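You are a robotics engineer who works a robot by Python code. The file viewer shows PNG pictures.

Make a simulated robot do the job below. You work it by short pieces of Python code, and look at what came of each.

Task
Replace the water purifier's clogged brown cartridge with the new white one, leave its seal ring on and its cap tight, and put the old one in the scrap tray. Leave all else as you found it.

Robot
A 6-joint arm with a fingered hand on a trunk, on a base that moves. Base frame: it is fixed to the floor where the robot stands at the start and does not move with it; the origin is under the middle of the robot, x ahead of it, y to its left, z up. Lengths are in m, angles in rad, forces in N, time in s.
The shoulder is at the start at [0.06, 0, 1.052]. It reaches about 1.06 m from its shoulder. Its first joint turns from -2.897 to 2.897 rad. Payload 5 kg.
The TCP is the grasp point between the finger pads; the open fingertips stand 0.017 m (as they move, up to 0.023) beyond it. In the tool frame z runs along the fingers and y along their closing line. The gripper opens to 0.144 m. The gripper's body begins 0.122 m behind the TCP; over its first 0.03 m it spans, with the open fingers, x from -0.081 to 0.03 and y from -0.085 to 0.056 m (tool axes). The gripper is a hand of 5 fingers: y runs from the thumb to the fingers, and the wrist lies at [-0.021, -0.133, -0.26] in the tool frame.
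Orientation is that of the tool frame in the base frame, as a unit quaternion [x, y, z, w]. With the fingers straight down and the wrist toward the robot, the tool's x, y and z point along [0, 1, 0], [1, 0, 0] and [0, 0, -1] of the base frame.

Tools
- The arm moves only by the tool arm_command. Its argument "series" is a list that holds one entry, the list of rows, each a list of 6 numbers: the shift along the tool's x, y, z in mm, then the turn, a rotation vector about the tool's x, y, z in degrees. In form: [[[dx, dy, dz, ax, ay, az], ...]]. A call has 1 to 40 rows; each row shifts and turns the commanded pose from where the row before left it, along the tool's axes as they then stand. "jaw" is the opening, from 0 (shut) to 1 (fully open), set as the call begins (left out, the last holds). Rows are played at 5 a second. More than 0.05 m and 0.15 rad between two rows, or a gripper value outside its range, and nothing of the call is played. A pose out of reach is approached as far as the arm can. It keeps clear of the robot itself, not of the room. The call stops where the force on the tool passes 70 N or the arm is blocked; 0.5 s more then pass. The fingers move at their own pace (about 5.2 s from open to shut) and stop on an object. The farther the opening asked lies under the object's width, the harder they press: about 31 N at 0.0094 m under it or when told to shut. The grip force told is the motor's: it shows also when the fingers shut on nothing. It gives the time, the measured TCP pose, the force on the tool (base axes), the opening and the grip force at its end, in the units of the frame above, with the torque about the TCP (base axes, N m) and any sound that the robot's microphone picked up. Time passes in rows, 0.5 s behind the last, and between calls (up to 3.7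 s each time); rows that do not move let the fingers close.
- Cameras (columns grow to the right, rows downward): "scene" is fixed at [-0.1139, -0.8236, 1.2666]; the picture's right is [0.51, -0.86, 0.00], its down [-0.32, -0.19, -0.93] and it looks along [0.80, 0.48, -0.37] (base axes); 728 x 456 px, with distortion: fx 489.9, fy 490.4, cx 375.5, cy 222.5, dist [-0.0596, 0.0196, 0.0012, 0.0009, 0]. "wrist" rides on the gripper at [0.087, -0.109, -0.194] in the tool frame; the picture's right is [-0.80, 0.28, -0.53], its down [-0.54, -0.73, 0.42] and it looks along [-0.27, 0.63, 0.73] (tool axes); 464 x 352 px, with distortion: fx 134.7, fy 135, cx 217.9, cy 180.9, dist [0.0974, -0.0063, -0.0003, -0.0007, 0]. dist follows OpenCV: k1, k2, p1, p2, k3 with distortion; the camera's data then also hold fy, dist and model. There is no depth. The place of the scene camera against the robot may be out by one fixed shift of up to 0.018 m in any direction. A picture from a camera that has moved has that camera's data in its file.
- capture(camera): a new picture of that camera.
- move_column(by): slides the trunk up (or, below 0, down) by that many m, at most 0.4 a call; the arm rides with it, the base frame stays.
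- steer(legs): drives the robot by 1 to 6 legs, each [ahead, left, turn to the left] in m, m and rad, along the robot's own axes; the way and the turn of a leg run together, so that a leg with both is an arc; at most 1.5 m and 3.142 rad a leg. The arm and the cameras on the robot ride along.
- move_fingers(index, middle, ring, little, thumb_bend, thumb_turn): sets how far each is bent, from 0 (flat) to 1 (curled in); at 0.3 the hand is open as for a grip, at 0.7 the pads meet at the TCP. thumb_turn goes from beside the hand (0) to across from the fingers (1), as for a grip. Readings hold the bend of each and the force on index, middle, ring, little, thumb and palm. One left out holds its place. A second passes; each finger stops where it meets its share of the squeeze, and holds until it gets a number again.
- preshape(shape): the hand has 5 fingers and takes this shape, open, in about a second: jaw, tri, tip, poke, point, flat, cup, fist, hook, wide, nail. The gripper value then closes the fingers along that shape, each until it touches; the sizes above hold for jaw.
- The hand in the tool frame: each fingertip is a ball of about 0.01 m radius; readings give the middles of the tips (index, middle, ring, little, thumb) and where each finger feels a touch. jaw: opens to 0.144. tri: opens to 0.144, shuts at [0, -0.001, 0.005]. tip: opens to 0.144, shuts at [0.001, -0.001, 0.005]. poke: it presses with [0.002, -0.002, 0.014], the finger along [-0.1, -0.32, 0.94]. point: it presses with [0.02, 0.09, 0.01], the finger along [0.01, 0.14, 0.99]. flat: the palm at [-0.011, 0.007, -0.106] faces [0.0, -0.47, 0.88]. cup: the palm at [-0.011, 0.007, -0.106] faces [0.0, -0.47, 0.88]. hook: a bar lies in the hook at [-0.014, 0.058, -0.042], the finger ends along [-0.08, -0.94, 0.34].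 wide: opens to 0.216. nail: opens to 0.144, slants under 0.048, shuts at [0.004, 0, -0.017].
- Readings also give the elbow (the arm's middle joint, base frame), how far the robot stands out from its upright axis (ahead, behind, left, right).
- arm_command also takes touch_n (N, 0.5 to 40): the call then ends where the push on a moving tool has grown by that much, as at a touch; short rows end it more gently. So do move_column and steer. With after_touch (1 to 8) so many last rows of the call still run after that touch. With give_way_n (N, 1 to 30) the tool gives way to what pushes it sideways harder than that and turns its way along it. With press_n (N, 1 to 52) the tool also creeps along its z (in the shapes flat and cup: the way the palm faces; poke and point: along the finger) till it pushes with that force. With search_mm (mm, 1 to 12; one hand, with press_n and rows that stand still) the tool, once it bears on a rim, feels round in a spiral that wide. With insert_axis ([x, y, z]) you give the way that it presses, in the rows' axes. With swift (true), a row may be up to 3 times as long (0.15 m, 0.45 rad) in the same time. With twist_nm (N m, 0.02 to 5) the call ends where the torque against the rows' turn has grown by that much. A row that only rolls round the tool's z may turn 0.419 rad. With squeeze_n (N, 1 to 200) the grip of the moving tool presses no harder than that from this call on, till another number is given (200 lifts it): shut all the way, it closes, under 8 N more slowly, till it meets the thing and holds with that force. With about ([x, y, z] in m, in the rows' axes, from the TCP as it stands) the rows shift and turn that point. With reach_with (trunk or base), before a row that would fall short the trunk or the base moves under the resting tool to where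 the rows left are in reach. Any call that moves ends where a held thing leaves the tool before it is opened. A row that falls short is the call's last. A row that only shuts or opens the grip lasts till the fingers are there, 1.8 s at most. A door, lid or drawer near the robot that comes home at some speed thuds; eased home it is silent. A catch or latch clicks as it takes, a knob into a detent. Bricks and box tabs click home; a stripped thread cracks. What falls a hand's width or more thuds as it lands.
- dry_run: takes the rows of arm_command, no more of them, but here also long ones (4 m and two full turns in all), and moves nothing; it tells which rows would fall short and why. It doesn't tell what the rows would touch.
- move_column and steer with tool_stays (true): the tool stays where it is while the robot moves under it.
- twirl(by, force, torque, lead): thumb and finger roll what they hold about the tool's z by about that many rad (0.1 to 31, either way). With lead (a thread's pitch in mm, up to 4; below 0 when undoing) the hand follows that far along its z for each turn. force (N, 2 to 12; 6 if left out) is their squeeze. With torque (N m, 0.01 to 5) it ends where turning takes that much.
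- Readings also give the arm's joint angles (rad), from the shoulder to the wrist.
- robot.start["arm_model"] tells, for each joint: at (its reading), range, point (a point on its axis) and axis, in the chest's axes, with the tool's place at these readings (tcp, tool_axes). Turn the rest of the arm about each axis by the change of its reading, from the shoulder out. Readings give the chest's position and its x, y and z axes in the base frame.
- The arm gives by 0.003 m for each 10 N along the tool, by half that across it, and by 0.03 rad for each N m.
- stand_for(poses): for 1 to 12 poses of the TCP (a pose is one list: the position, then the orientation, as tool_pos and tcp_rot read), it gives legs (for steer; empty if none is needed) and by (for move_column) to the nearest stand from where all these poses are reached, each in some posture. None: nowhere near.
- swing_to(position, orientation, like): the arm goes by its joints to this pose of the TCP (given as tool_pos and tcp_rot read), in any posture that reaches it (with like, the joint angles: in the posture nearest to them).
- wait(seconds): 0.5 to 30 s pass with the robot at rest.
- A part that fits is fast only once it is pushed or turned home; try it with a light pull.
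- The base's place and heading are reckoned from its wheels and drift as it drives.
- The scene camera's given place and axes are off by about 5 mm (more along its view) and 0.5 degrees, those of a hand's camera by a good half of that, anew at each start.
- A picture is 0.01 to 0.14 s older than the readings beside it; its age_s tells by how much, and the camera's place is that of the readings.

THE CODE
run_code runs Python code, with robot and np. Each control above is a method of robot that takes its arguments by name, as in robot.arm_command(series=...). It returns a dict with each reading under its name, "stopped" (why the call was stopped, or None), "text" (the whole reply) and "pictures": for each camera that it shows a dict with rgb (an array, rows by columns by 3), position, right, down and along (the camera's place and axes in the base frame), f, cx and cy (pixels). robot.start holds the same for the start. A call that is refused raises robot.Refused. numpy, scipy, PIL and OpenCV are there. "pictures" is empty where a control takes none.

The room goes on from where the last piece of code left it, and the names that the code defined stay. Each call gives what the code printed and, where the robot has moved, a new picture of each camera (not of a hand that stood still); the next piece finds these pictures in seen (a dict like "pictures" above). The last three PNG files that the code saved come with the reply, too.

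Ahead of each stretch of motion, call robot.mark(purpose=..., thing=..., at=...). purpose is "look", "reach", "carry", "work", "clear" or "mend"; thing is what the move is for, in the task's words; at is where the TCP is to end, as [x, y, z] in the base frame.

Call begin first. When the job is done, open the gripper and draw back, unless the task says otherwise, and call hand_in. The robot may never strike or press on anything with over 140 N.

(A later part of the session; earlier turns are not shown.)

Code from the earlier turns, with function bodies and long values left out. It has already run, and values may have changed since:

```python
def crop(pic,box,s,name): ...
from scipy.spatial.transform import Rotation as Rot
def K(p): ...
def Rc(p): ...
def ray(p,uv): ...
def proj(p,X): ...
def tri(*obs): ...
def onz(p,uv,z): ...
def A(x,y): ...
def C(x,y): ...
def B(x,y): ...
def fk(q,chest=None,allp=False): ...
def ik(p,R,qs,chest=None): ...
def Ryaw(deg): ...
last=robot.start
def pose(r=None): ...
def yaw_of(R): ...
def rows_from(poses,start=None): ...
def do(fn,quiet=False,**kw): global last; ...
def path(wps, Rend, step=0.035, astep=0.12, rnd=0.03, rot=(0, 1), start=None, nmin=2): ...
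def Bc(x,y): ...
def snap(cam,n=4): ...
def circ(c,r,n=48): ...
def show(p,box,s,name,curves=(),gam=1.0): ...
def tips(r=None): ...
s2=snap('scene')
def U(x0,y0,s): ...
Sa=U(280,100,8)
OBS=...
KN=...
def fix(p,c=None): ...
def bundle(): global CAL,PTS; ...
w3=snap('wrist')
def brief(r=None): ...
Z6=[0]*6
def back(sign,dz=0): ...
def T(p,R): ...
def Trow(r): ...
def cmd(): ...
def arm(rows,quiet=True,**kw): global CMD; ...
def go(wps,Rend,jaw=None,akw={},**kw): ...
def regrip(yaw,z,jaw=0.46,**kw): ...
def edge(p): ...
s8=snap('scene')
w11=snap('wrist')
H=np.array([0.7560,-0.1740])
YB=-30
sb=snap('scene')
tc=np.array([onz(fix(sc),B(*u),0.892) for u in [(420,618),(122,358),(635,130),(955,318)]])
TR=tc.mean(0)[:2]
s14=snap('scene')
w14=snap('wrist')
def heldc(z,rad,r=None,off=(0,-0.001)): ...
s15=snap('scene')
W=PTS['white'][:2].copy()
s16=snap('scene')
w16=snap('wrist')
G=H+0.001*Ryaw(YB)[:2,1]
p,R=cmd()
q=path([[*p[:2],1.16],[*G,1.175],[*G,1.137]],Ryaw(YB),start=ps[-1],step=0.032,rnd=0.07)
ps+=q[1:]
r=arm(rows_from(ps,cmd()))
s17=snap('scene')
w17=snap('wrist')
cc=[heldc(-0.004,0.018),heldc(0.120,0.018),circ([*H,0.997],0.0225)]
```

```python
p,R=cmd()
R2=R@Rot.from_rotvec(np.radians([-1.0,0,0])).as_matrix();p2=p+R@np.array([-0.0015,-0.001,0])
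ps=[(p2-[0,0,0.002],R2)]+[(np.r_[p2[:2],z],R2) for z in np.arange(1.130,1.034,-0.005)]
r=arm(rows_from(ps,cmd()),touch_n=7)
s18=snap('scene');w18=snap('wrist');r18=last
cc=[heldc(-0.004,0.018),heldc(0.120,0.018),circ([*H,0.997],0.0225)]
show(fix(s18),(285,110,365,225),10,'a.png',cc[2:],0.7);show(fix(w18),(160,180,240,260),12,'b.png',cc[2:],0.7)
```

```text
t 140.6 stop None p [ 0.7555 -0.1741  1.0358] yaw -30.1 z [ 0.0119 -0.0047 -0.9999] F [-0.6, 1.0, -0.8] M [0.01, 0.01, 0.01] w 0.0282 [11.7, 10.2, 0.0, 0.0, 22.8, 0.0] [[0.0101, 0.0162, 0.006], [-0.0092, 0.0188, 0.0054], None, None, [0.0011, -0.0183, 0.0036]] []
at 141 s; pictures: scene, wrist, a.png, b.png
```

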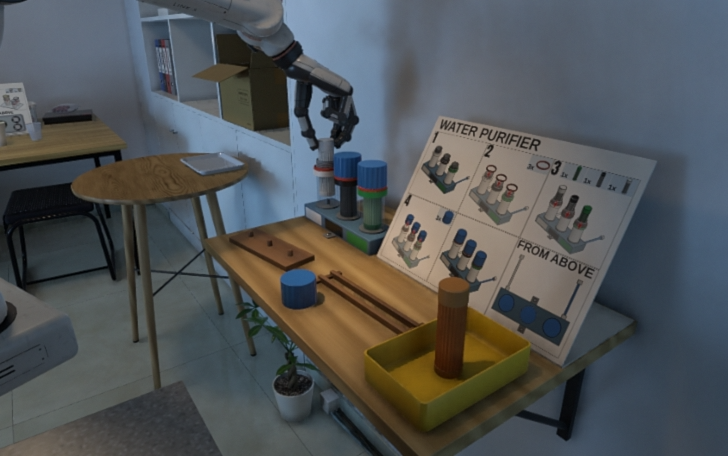

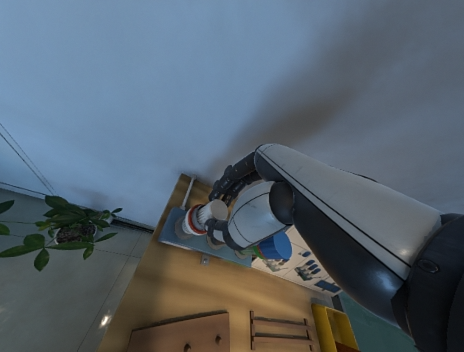

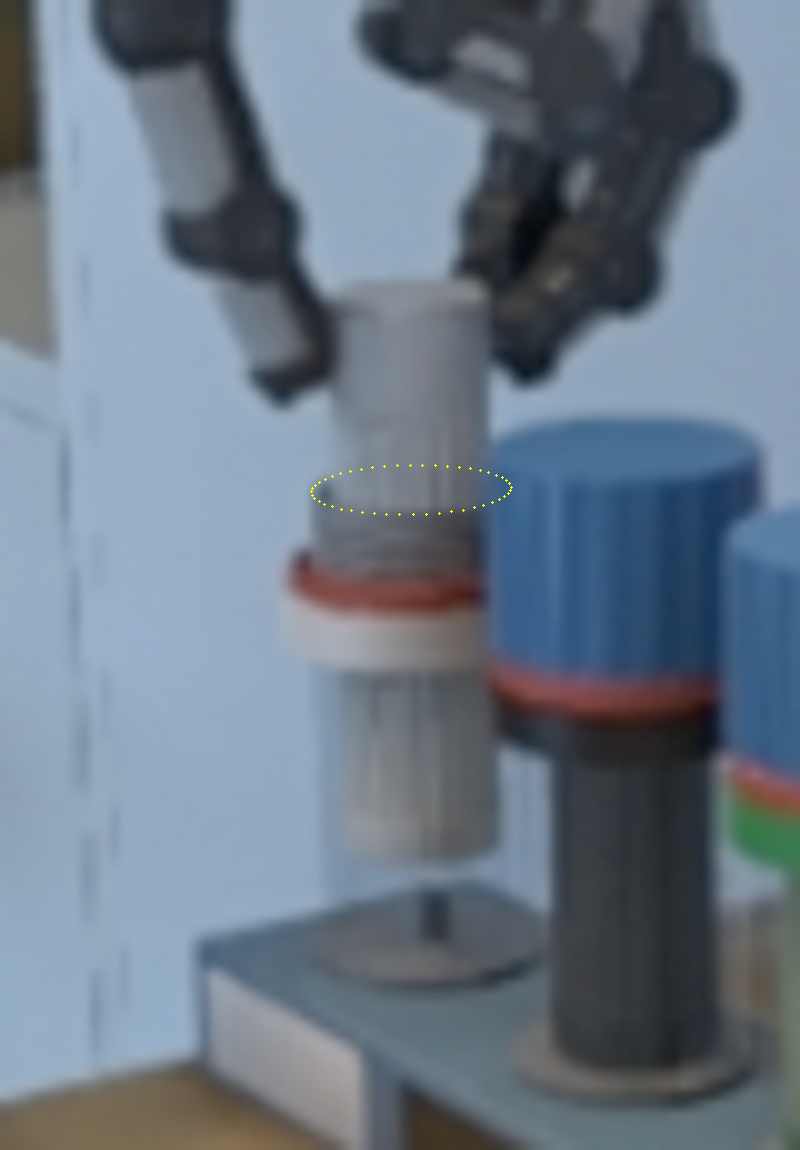

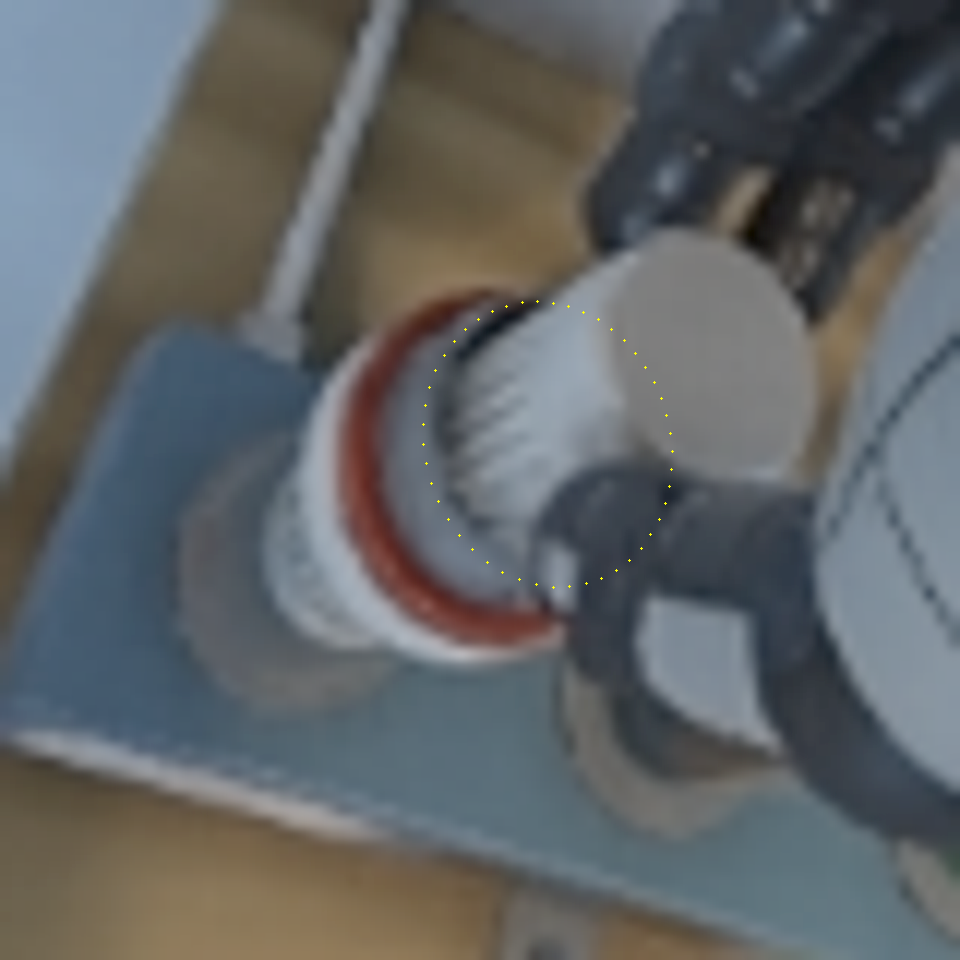

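```python
robot.mark(purpose='work',thing="seat the new cartridge on its spigot",at=[*H,1.0135])
p,R=cmd();R2=R@Rot.from_rotvec(np.radians([-0.6,0,0])).as_matrix()
ps=[(np.r_[p[:2],z],R2) for z in np.arange(1.033,1.002,-0.0025)]
r=arm(rows_from(ps,cmd()),touch_n=12);print(r['text'])
s19=snap('scene');w19=snap('wrist');r19=last
cc=[circ([*H,1.019],0.018)]
show(fix(s19),(285,110,365,225),10,'a.png',cc,0.7);show(fix(sb),(285,110,365,225),10,'b.png',cc,0.7)
```

```text
t 143.9 stop stopped in row 13: the force on the tool changed by as much as was asked; the commanded pose now lies on the row's line, as far along as the tool got p [ 0.7556 -0.174   1.0128] yaw -30.2 z [ 0.0214 -0.0131 -0.9997] F [0.4, -0.5, 1.0] M [0.02, 0.01, -0.03] w 0.0283 [11.7, 11.0, 0.1, 0.1, 23.5, 0.1] [[0.0094, 0.0163, 0.006], [-0.01, 0.0177, 0.0043], None, None, [0.0012, -0.018, 0.0044]] []
t: 143.9
tool_pos: [0.7556, -0.174, 1.0128]
tcp_rot: [0.867, 0.499, 0.006, 0.011]
wrist_force: [0.4, -0.5, 1.0]
moment: [0.02, 0.01, -0.03]
gripper_width: 0.0283
finger_force: 25.2
shape: tri
bend: [0.63, 0.62, 1.0, 1.0, 0.61, 1.0]
finger forces: [11.7, 11.0, 0.1, 0.1, 23.5, 0.1]
fingertips: [[0.0124, 0.022, 0.006], [-0.0121, 0.0246, 0.0048], [-0.0344, -0.0055, -0.0937], [-0.0517, -0.0079, -0.1001], [-0.0005, -0.0259, 0.004]]
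touch: [[0.0094, 0.0163, 0.006], [-0.01, 0.0177, 0.0043], -, -, [0.0012, -0.018, 0.0044]]
joint angles: [0.215, 0.401, 0.0, 1.489, -0.517, 0.733, 0.325]
elbow: [0.2293, -0.0363, 1.3626]
joints allow a turn about the tool's z of: [1.396, -1.745]
trunk travel left (down, up): [-0.461, 0.129]
robot x, y, heading: [-0.0047, -0.0023, 0.002]
stands out: [0.824, 0.319, 0.319, 0.319]
chest position: [0.0012, -0.0001, 1.0523]
chest axes: [[1.0, 0.0, -0.0012], [0.0, 1.0, 0.0], [0.0012, 0.0, 1.0]]
stopped in row 13: the force on the tool changed by as much as was asked; the commanded pose now lies on the row's line, as far along as the tool got
at 144 s; pictures: scene, wrist, a.png, b.png
```

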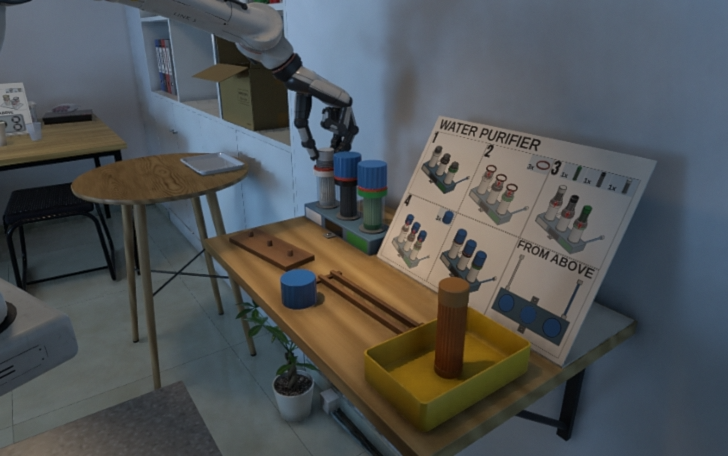

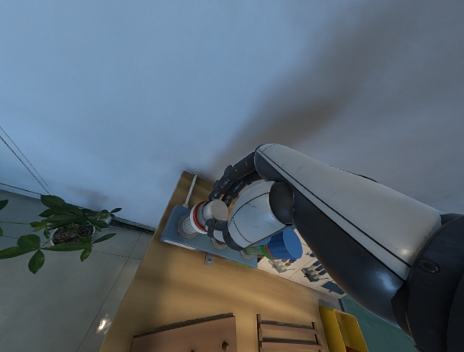

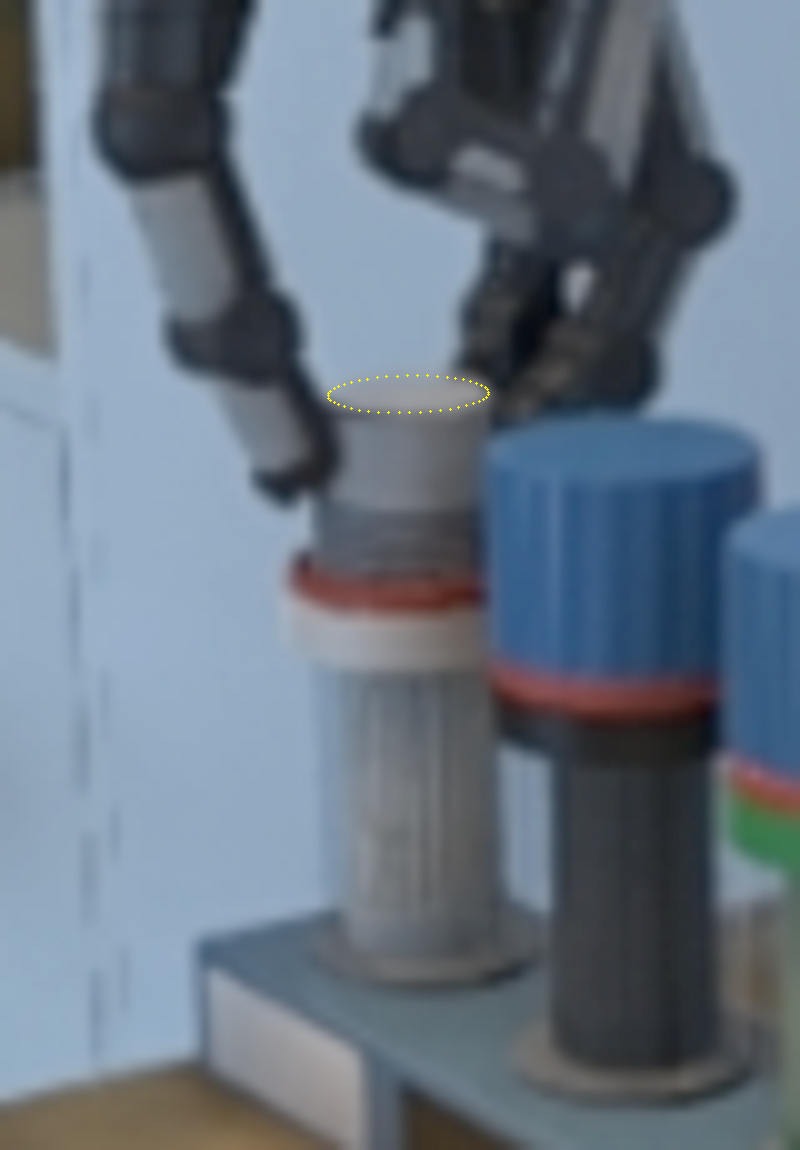

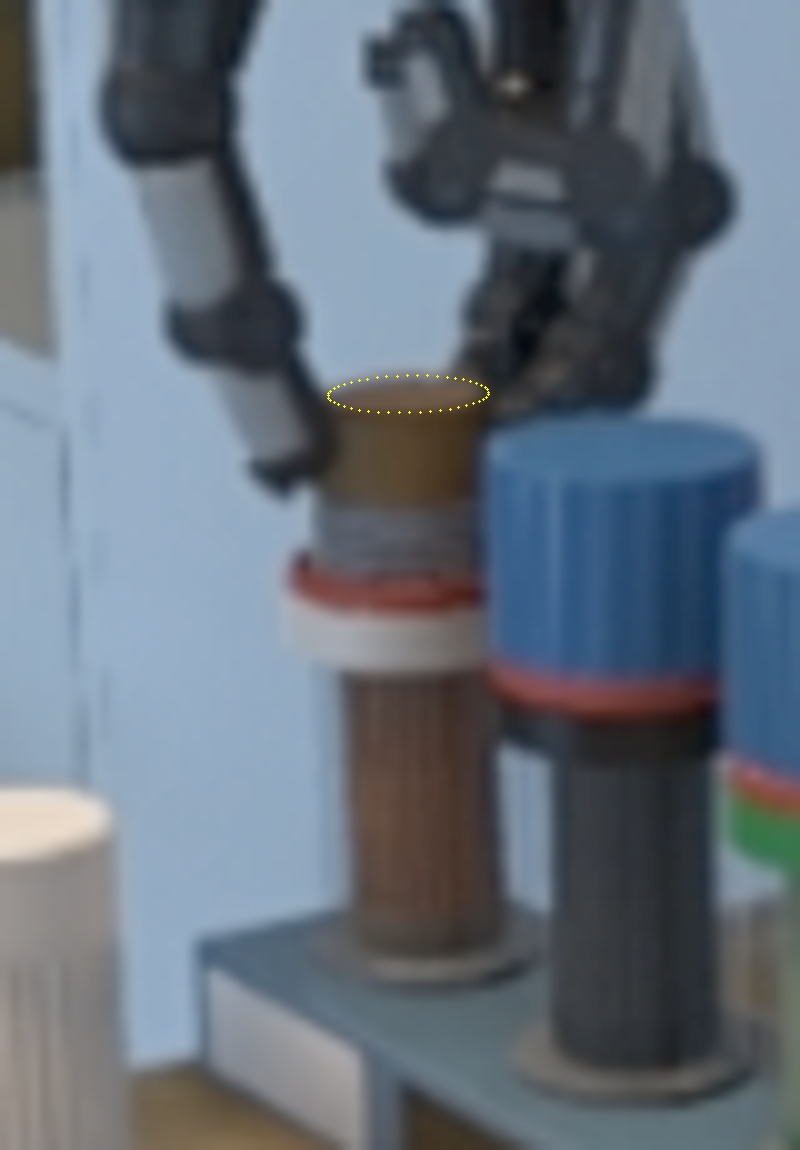

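```python
CP=np.array([0.4285,-0.3565])
robot.mark(purpose='clear',thing="new cartridge, seated",at=[*H,1.06])
r=arm([Z6],jaw=0.36,squeeze_n=200)
assert r['gripper_width']>0.045
robot.mark(purpose='reach',thing="the housing's cap",at=[*CP,0.880])
p,R=cmd()
r=go([[*p[:2],1.075],[*CP,0.99],[*CP,0.8795]],Ryaw(10),jaw=0.53,step=0.04,rnd=0.04)
s20=snap('scene');w20=snap('wrist');r20=last
cc=[circ([*CP,0.8955],0.0285),circ([*CP,0.849],0.0285),circ([*H,1.019],0.018),tips()[[0,1,4]]]
show(fix(s20),(250,135,370,325),6,'a.png',cc,0.7);show(fix(w20),(165,165,265,265),10,'b.png',cc,0.7)
```

```text
t 145.6 stop None p [ 0.7553 -0.174   1.0124] yaw -30.2 z [ 0.0214 -0.0131 -0.9997] F [0.28, -0.02, 0.77] M [0.0, -0.03, 0.0] w 0.0513 [0.0, 0.0, 0.0, 0.0, 0.0, 0.0] None []
t 150.0 stop None p [ 0.4303 -0.3564  0.8795] yaw 10.0 z [ 0.0015 -0.0013 -1.    ] F [-0.2, -0.6, 0.0] M [0.01, 0.01, 0.01] w 0.0743 [0.1, 0.0, 0.0, 0.1, 0.1, 0.0] None []
at 150 s; pictures: scene, wrist, a.png, b.png
```

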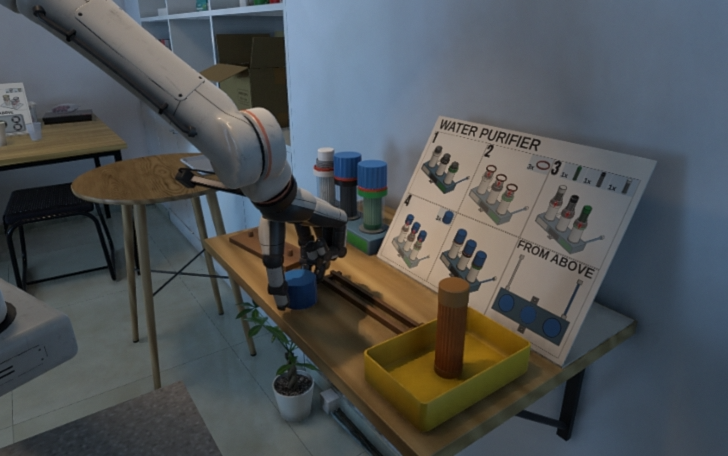

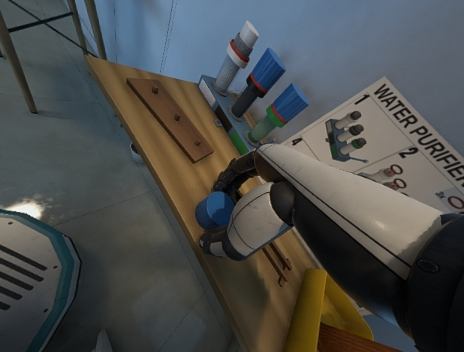

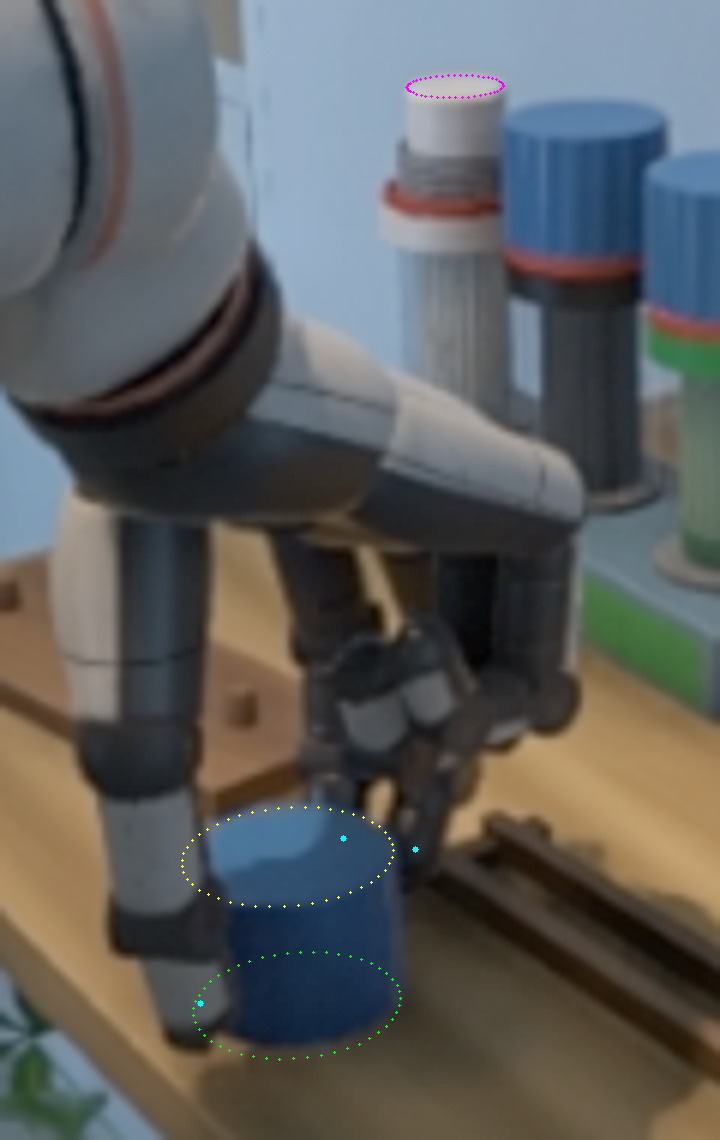

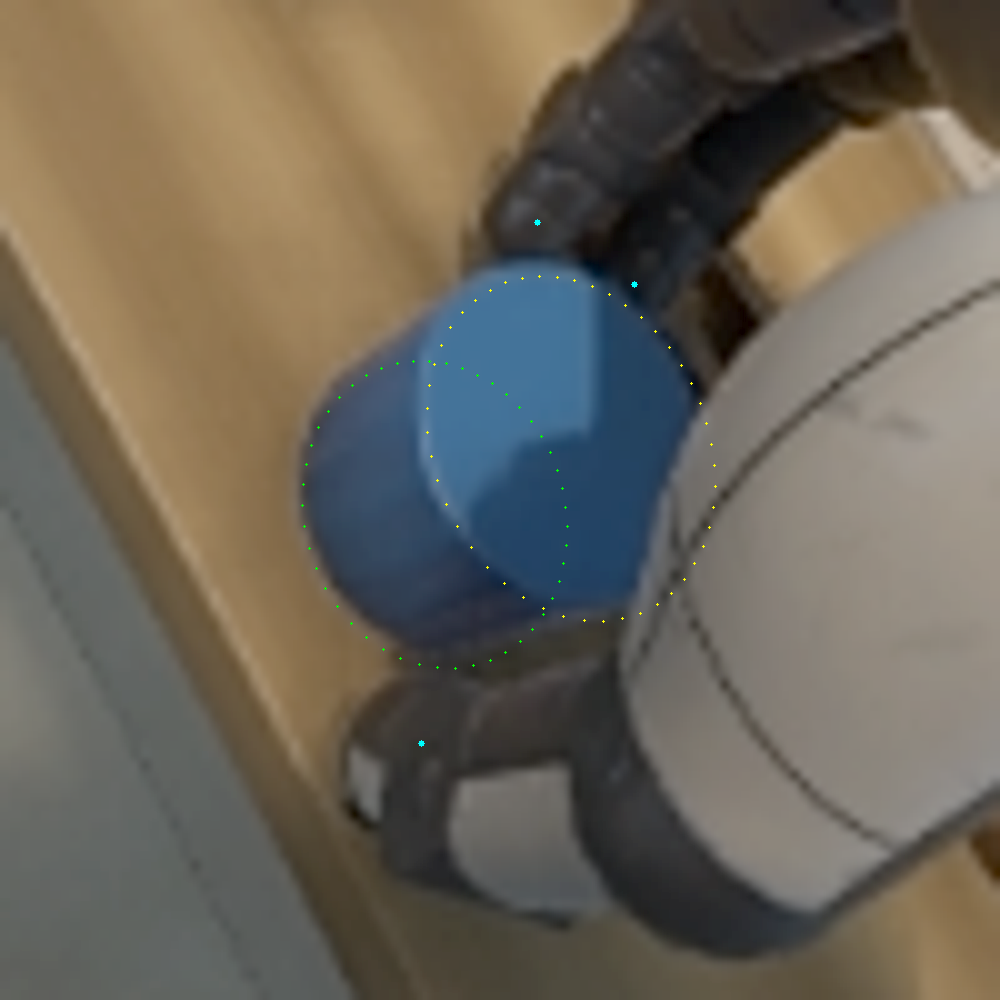

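```python
r=arm([Z6],jaw=0.0)
assert r['finger_force']>20 and r['gripper_width']>0.04
rc=r;wc=snap('wrist')
H=np.array([0.7562,-0.1741])
robot.mark(purpose='carry',thing="the cap back onto its housing",at=[*H,1.018])
p,R=cmd()
r=go([[*p[:2],1.05],[*H,1.10],[*H,1.059]],Ryaw(50),step=0.036,rnd=0.05)
s21=snap('scene');w21=snap('wrist');r21=last
cc=[heldc(-0.016,0.0285,off=(0,0)),heldc(0.030,0.0285,off=(0,0)),circ([*H,1.019],0.018),circ([*H,0.975],0.0285)]
show(fix(s21),(290,105,370,195),11,'a.png',cc,0.7);show(fix(w21),(165,165,265,265),10,'b.png',cc,0.7)
show(fix(wc),(165,165,265,265),10,'c.png',[heldc(-0.016,0.0285,rc,off=(0,0)),heldc(0.030,0.0285,rc,off=(0,0))],0.7)
```

```text
t 151.7 stop None p [ 0.4302 -0.3565  0.8794] yaw 9.8 z [ 0.0015 -0.0013 -1.    ] F [0.16, -0.26, -0.07] M [0.02, 0.0, 0.02] w 0.0476 [12.6, 13.9, 0.0, 0.0, 28.0, 0.0] [[0.0102, 0.0276, 0.0049], [-0.0105, 0.0272, 0.0046], None, None, [0.001, -0.0276, 0.0044]] []
t 156.6 stop None p [ 0.7579 -0.1734  1.058 ] yaw 49.9 z [-0.0005  0.0044 -1.    ] F [0.1, 0.7, -0.5] M [0.01, 0.0, 0.02] w 0.0467 [13.6, 14.0, 0.0, 0.1, 28.4, 0.0] [[0.0098, 0.0265, 0.0056], [-0.0103, 0.0271, 0.0045], None, None, [0.0014, -0.0278, 0.004]] []
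at 157 s; pictures: scene, wrist, a.png, b.png, c.png
```

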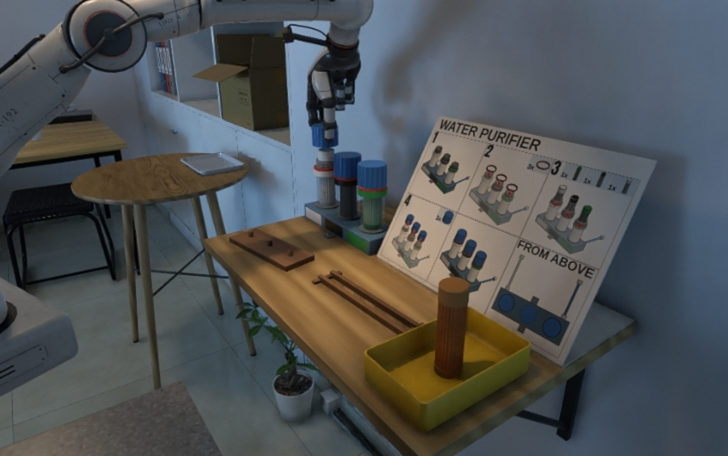

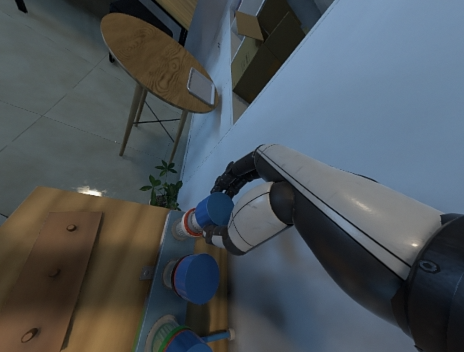

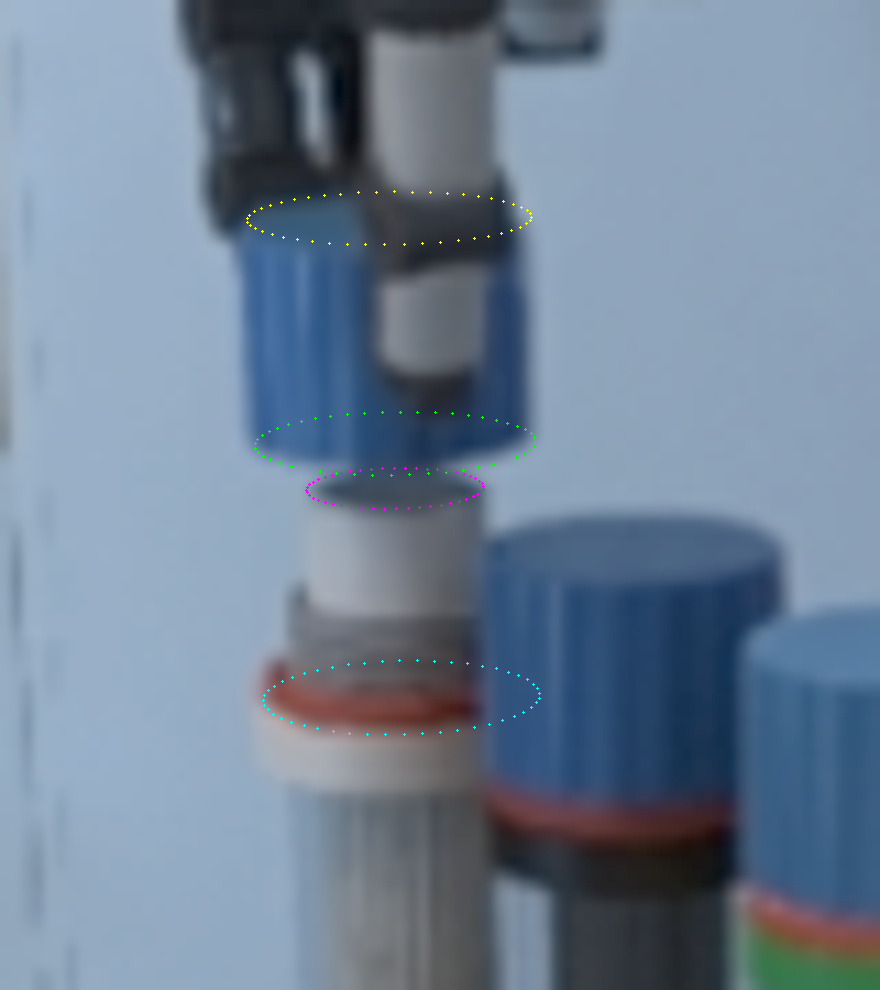

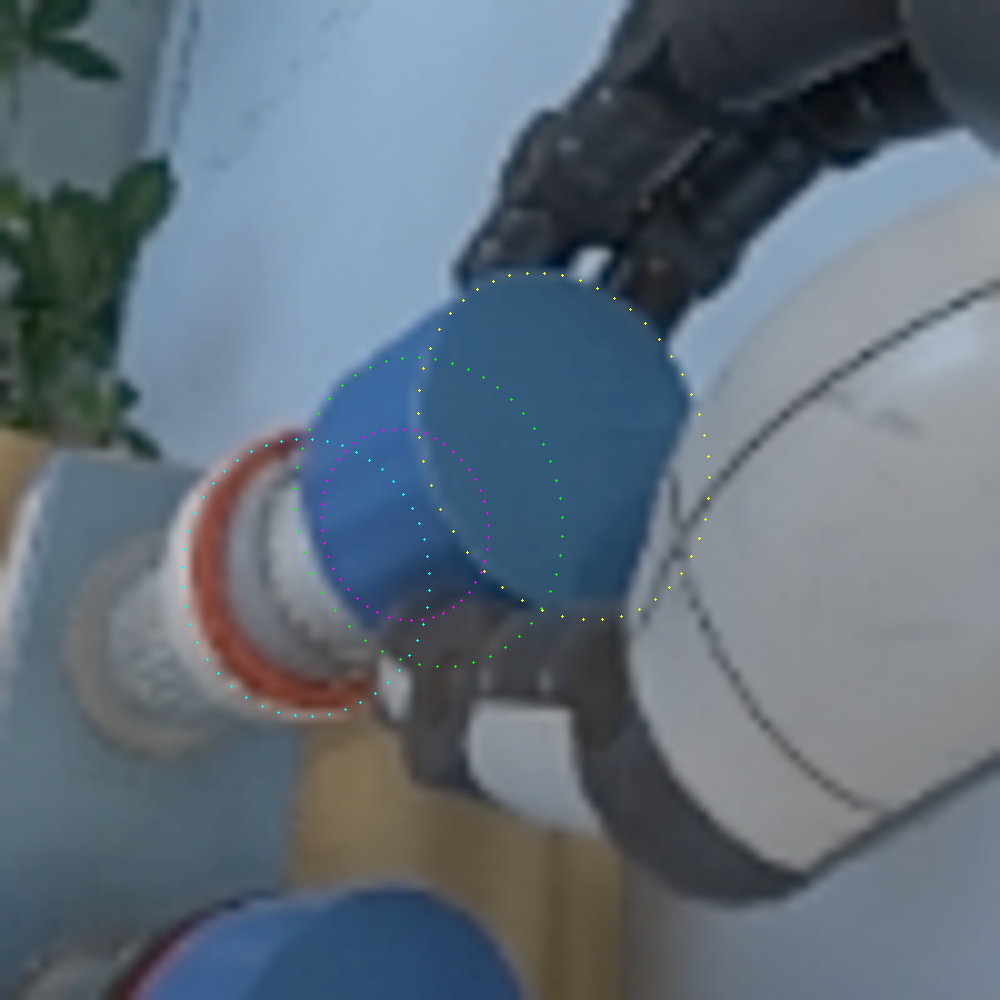

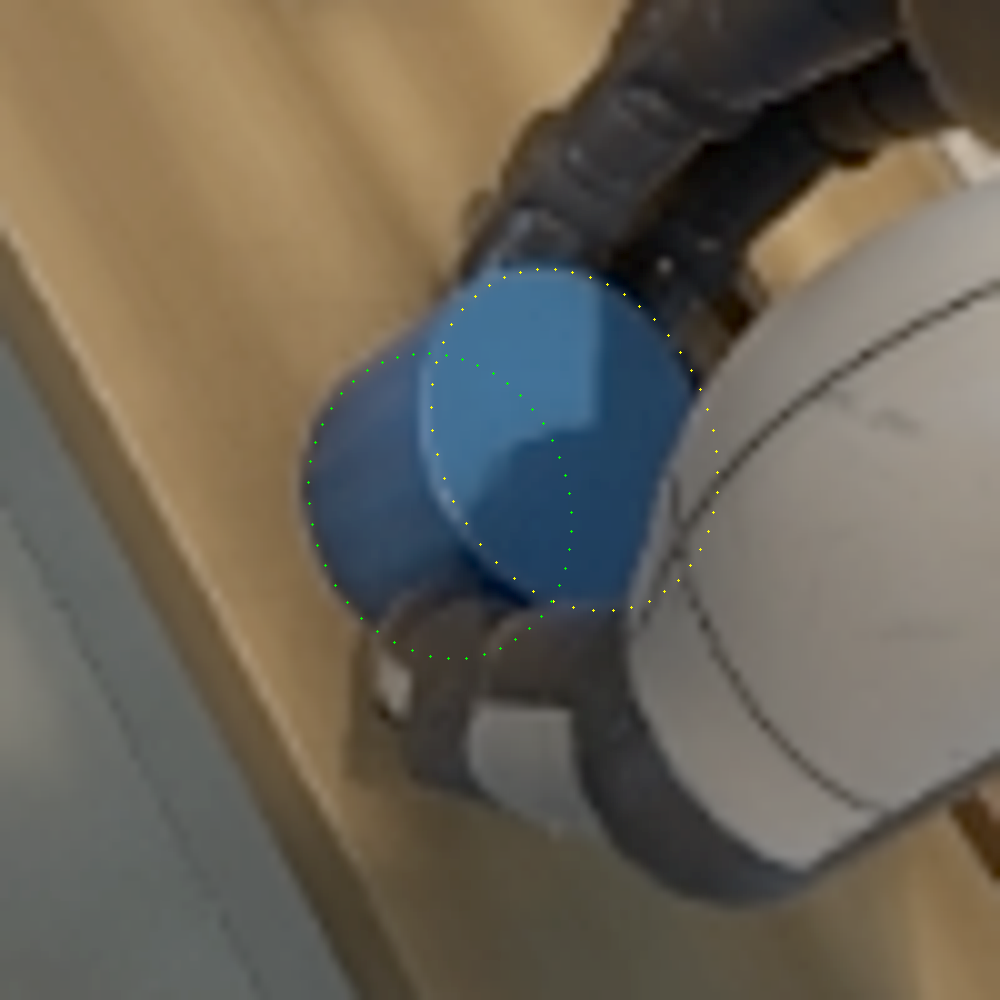

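```python
p,R=cmd();xy=H+[-0.0005,-0.0006]
ps=[(np.r_[xy,z],R) for z in list(np.arange(1.055,1.03,-0.0045))+list(np.arange(1.029,1.007,-0.003))]
r=arm(rows_from(ps,cmd()),touch_n=6)
s22=snap('scene');w22=snap('wrist');r22=last;print((edge(s2)-edge(s22))*2.27)
cc=[heldc(-0.016,0.0285,off=(0,0)),heldc(0.030,0.0285,off=(0,0))]
show(fix(s22),(290,115,370,195),11,'a.png',cc,0.7);show(fix(w22),(165,165,265,265),10,'b.png',cc,0.7);show(fix(s8),(290,115,370,195),11,'c.png',cc,0.7)
```

```text
t 159.7 stop stopped in row 13: the force on the tool changed by as much as was asked; the commanded pose now lies on the row's line, as far along as the tool got p [ 0.7549 -0.1745  1.0197] yaw 49.9 z [-0.0031  0.0033 -1.    ] F [1.7, -0.9, 2.3] M [-0.03, 0.02, -0.01] w 0.0465 [14.2, 15.4, 0.0, 0.0, 29.0, 0.1] [[0.0103, 0.0271, 0.0048], [-0.0098, 0.0269, 0.0053], None, None, [0.0002, -0.0279, 0.0033]] []
6.209516203291872
at 160 s; pictures: scene, wrist, a.png, b.png, c.png
```

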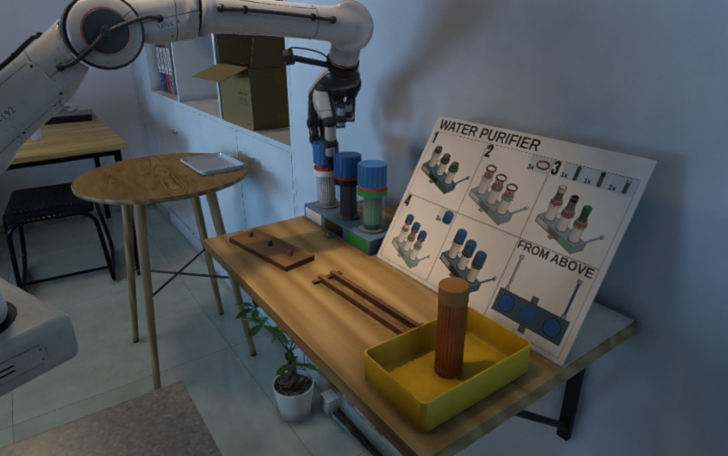

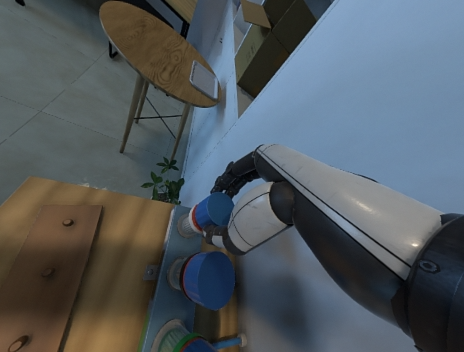

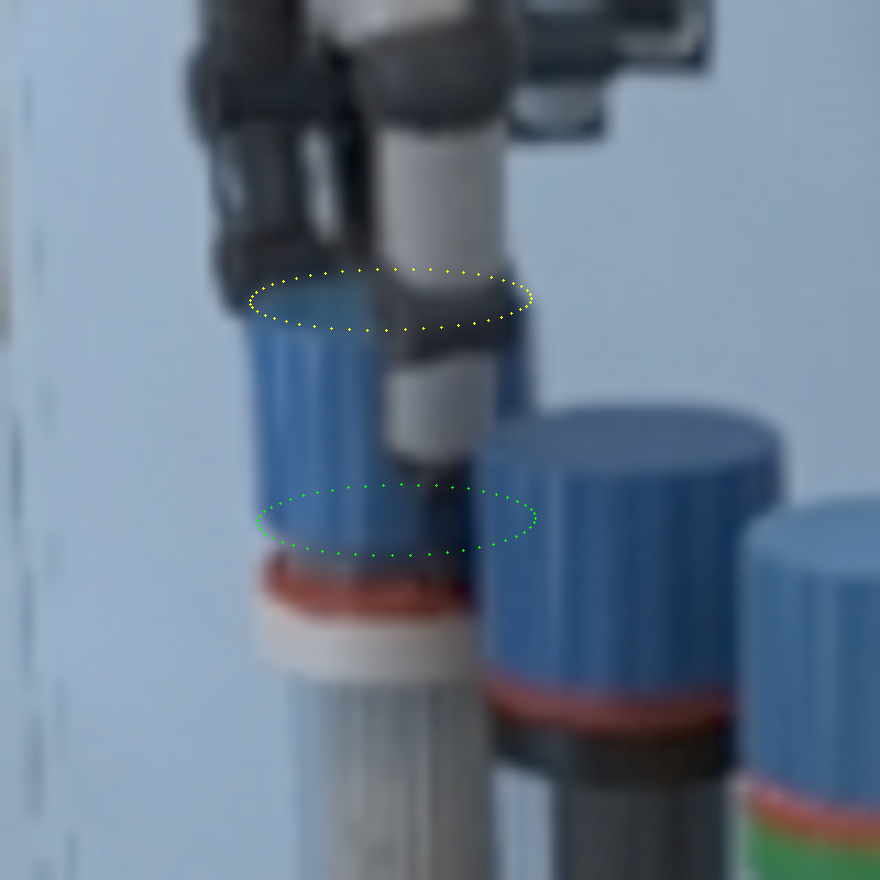

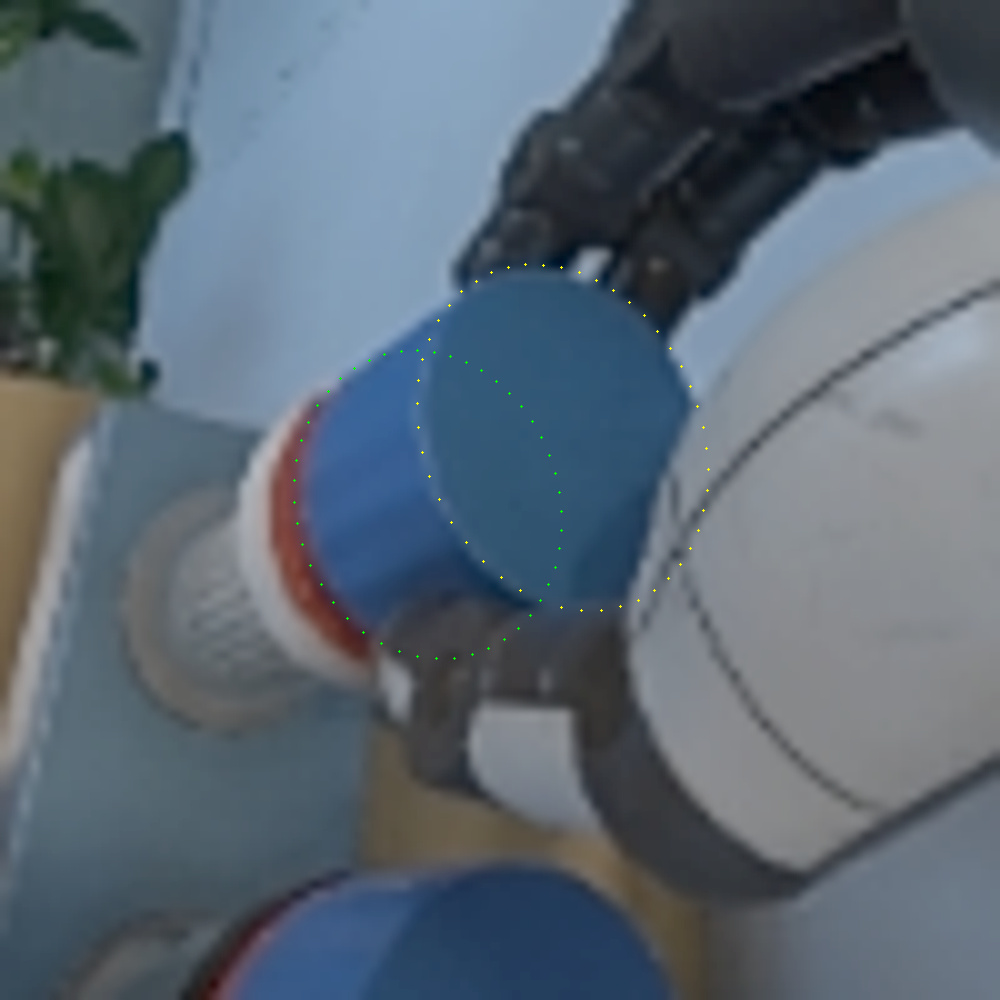

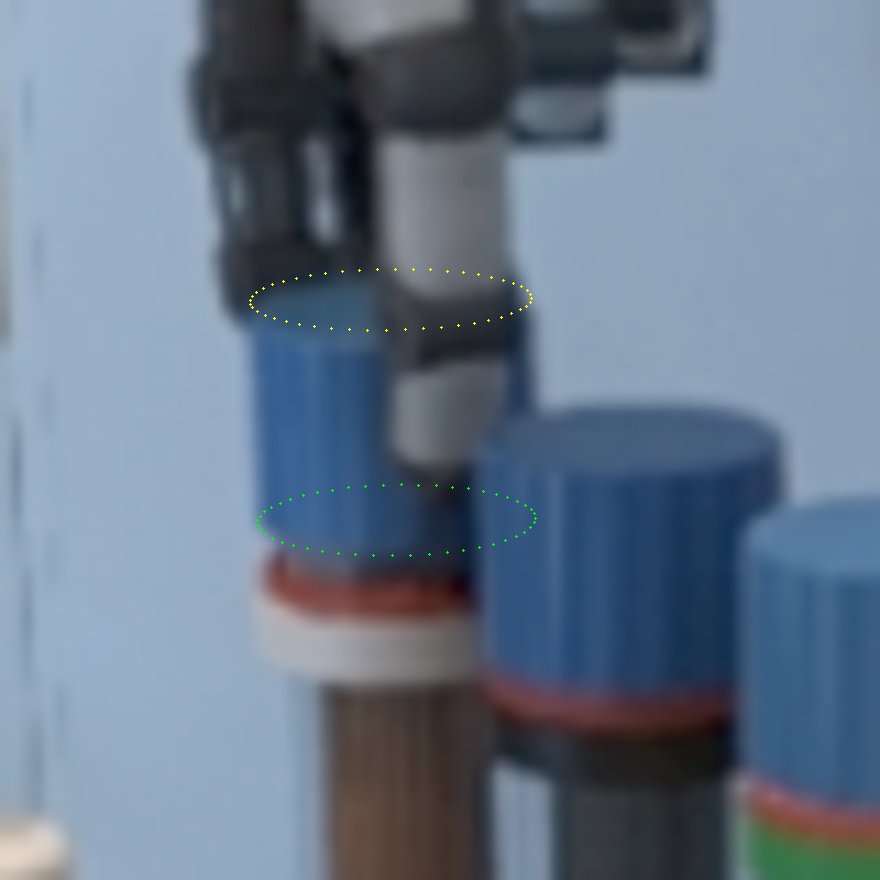

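```python
robot.mark(purpose='work',thing="screw the cap tight",at=[*H,1.011])
rows=[[0,0,1.5,0,0,2],[0,0,0.6,0,0,6]]+[[0,0,0.08,0,0,8.4]]*14+[[0,0,0.03,0,0,3]]
r=arm(rows,twist_nm=0.6);print(cmd()[0],r['text'])
s23=snap('scene');w23=snap('wrist');r23=last;print((edge(s2)-edge(s23))*2.27)
show(fix(s23),(290,115,370,195),11,'a.png',cc,0.7);show(fix(w23),(165,165,265,265),10,'b.png',cc,0.7)
```

```text
t 163.4 stop None p [ 0.7562 -0.1743  1.0173] yaw -78.4 z [ 0.0101 -0.001  -0.9999] F [0.6, 0.1, 2.0] M [-0.04, 0.01, 0.03] w 0.0461 [17.6, 17.5, 0.1, 0.0, 30.3, 0.1] [[0.0095, 0.0282, 0.0054], [-0.0105, 0.0274, 0.0047], None, None, [0.0004, -0.0281, 0.0032]] []
[ 0.7557 -0.1747  1.0164] t: 163.4
tool_pos: [0.7562, -0.1743, 1.0173]
tcp_rot: [0.995, 0.101, 0.005, 0.001]
wrist_force: [0.6, 0.1, 2.0]
moment: [-0.04, 0.01, 0.03]
gripper_width: 0.0461
finger_force: 31.3
shape: tri
bend: [0.57, 0.57, 1.0, 1.0, 0.56, 1.0]
finger forces: [17.6, 17.5, 0.1, 0.0, 30.3, 0.1]
fingertips: [[0.0122, 0.0337, 0.0061], [-0.0116, 0.0348, 0.0047], [-0.036, -0.0063, -0.0928], [-0.0532, -0.0082, -0.1], [0.0006, -0.0357, 0.0038]]
touch: [[0.0095, 0.0282, 0.0054], [-0.0105, 0.0274, 0.0047], -, -, [0.0004, -0.0281, 0.0032]]
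joint angles: [0.073, 0.616, 0.0, 1.145, -1.087, 1.478, 1.045]
elbow: [0.2952, -0.0182, 1.3192]
joints allow a turn about the tool's z of: [0.524, -2.443]
trunk travel left (down, up): [-0.461, 0.129]
robot x, y, heading: [-0.0047, -0.0023, 0.002]
stands out: [0.833, 0.319, 0.319, 0.319]
chest position: [0.0023, 0.0007, 1.052]
chest axes: [[1.0, 0.0, -0.0016], [0.0, 1.0, -0.0001], [0.0016, 0.0001, 1.0]]
5.636530384718716
at 163 s; pictures: scene, wrist, a.png, b.png
```

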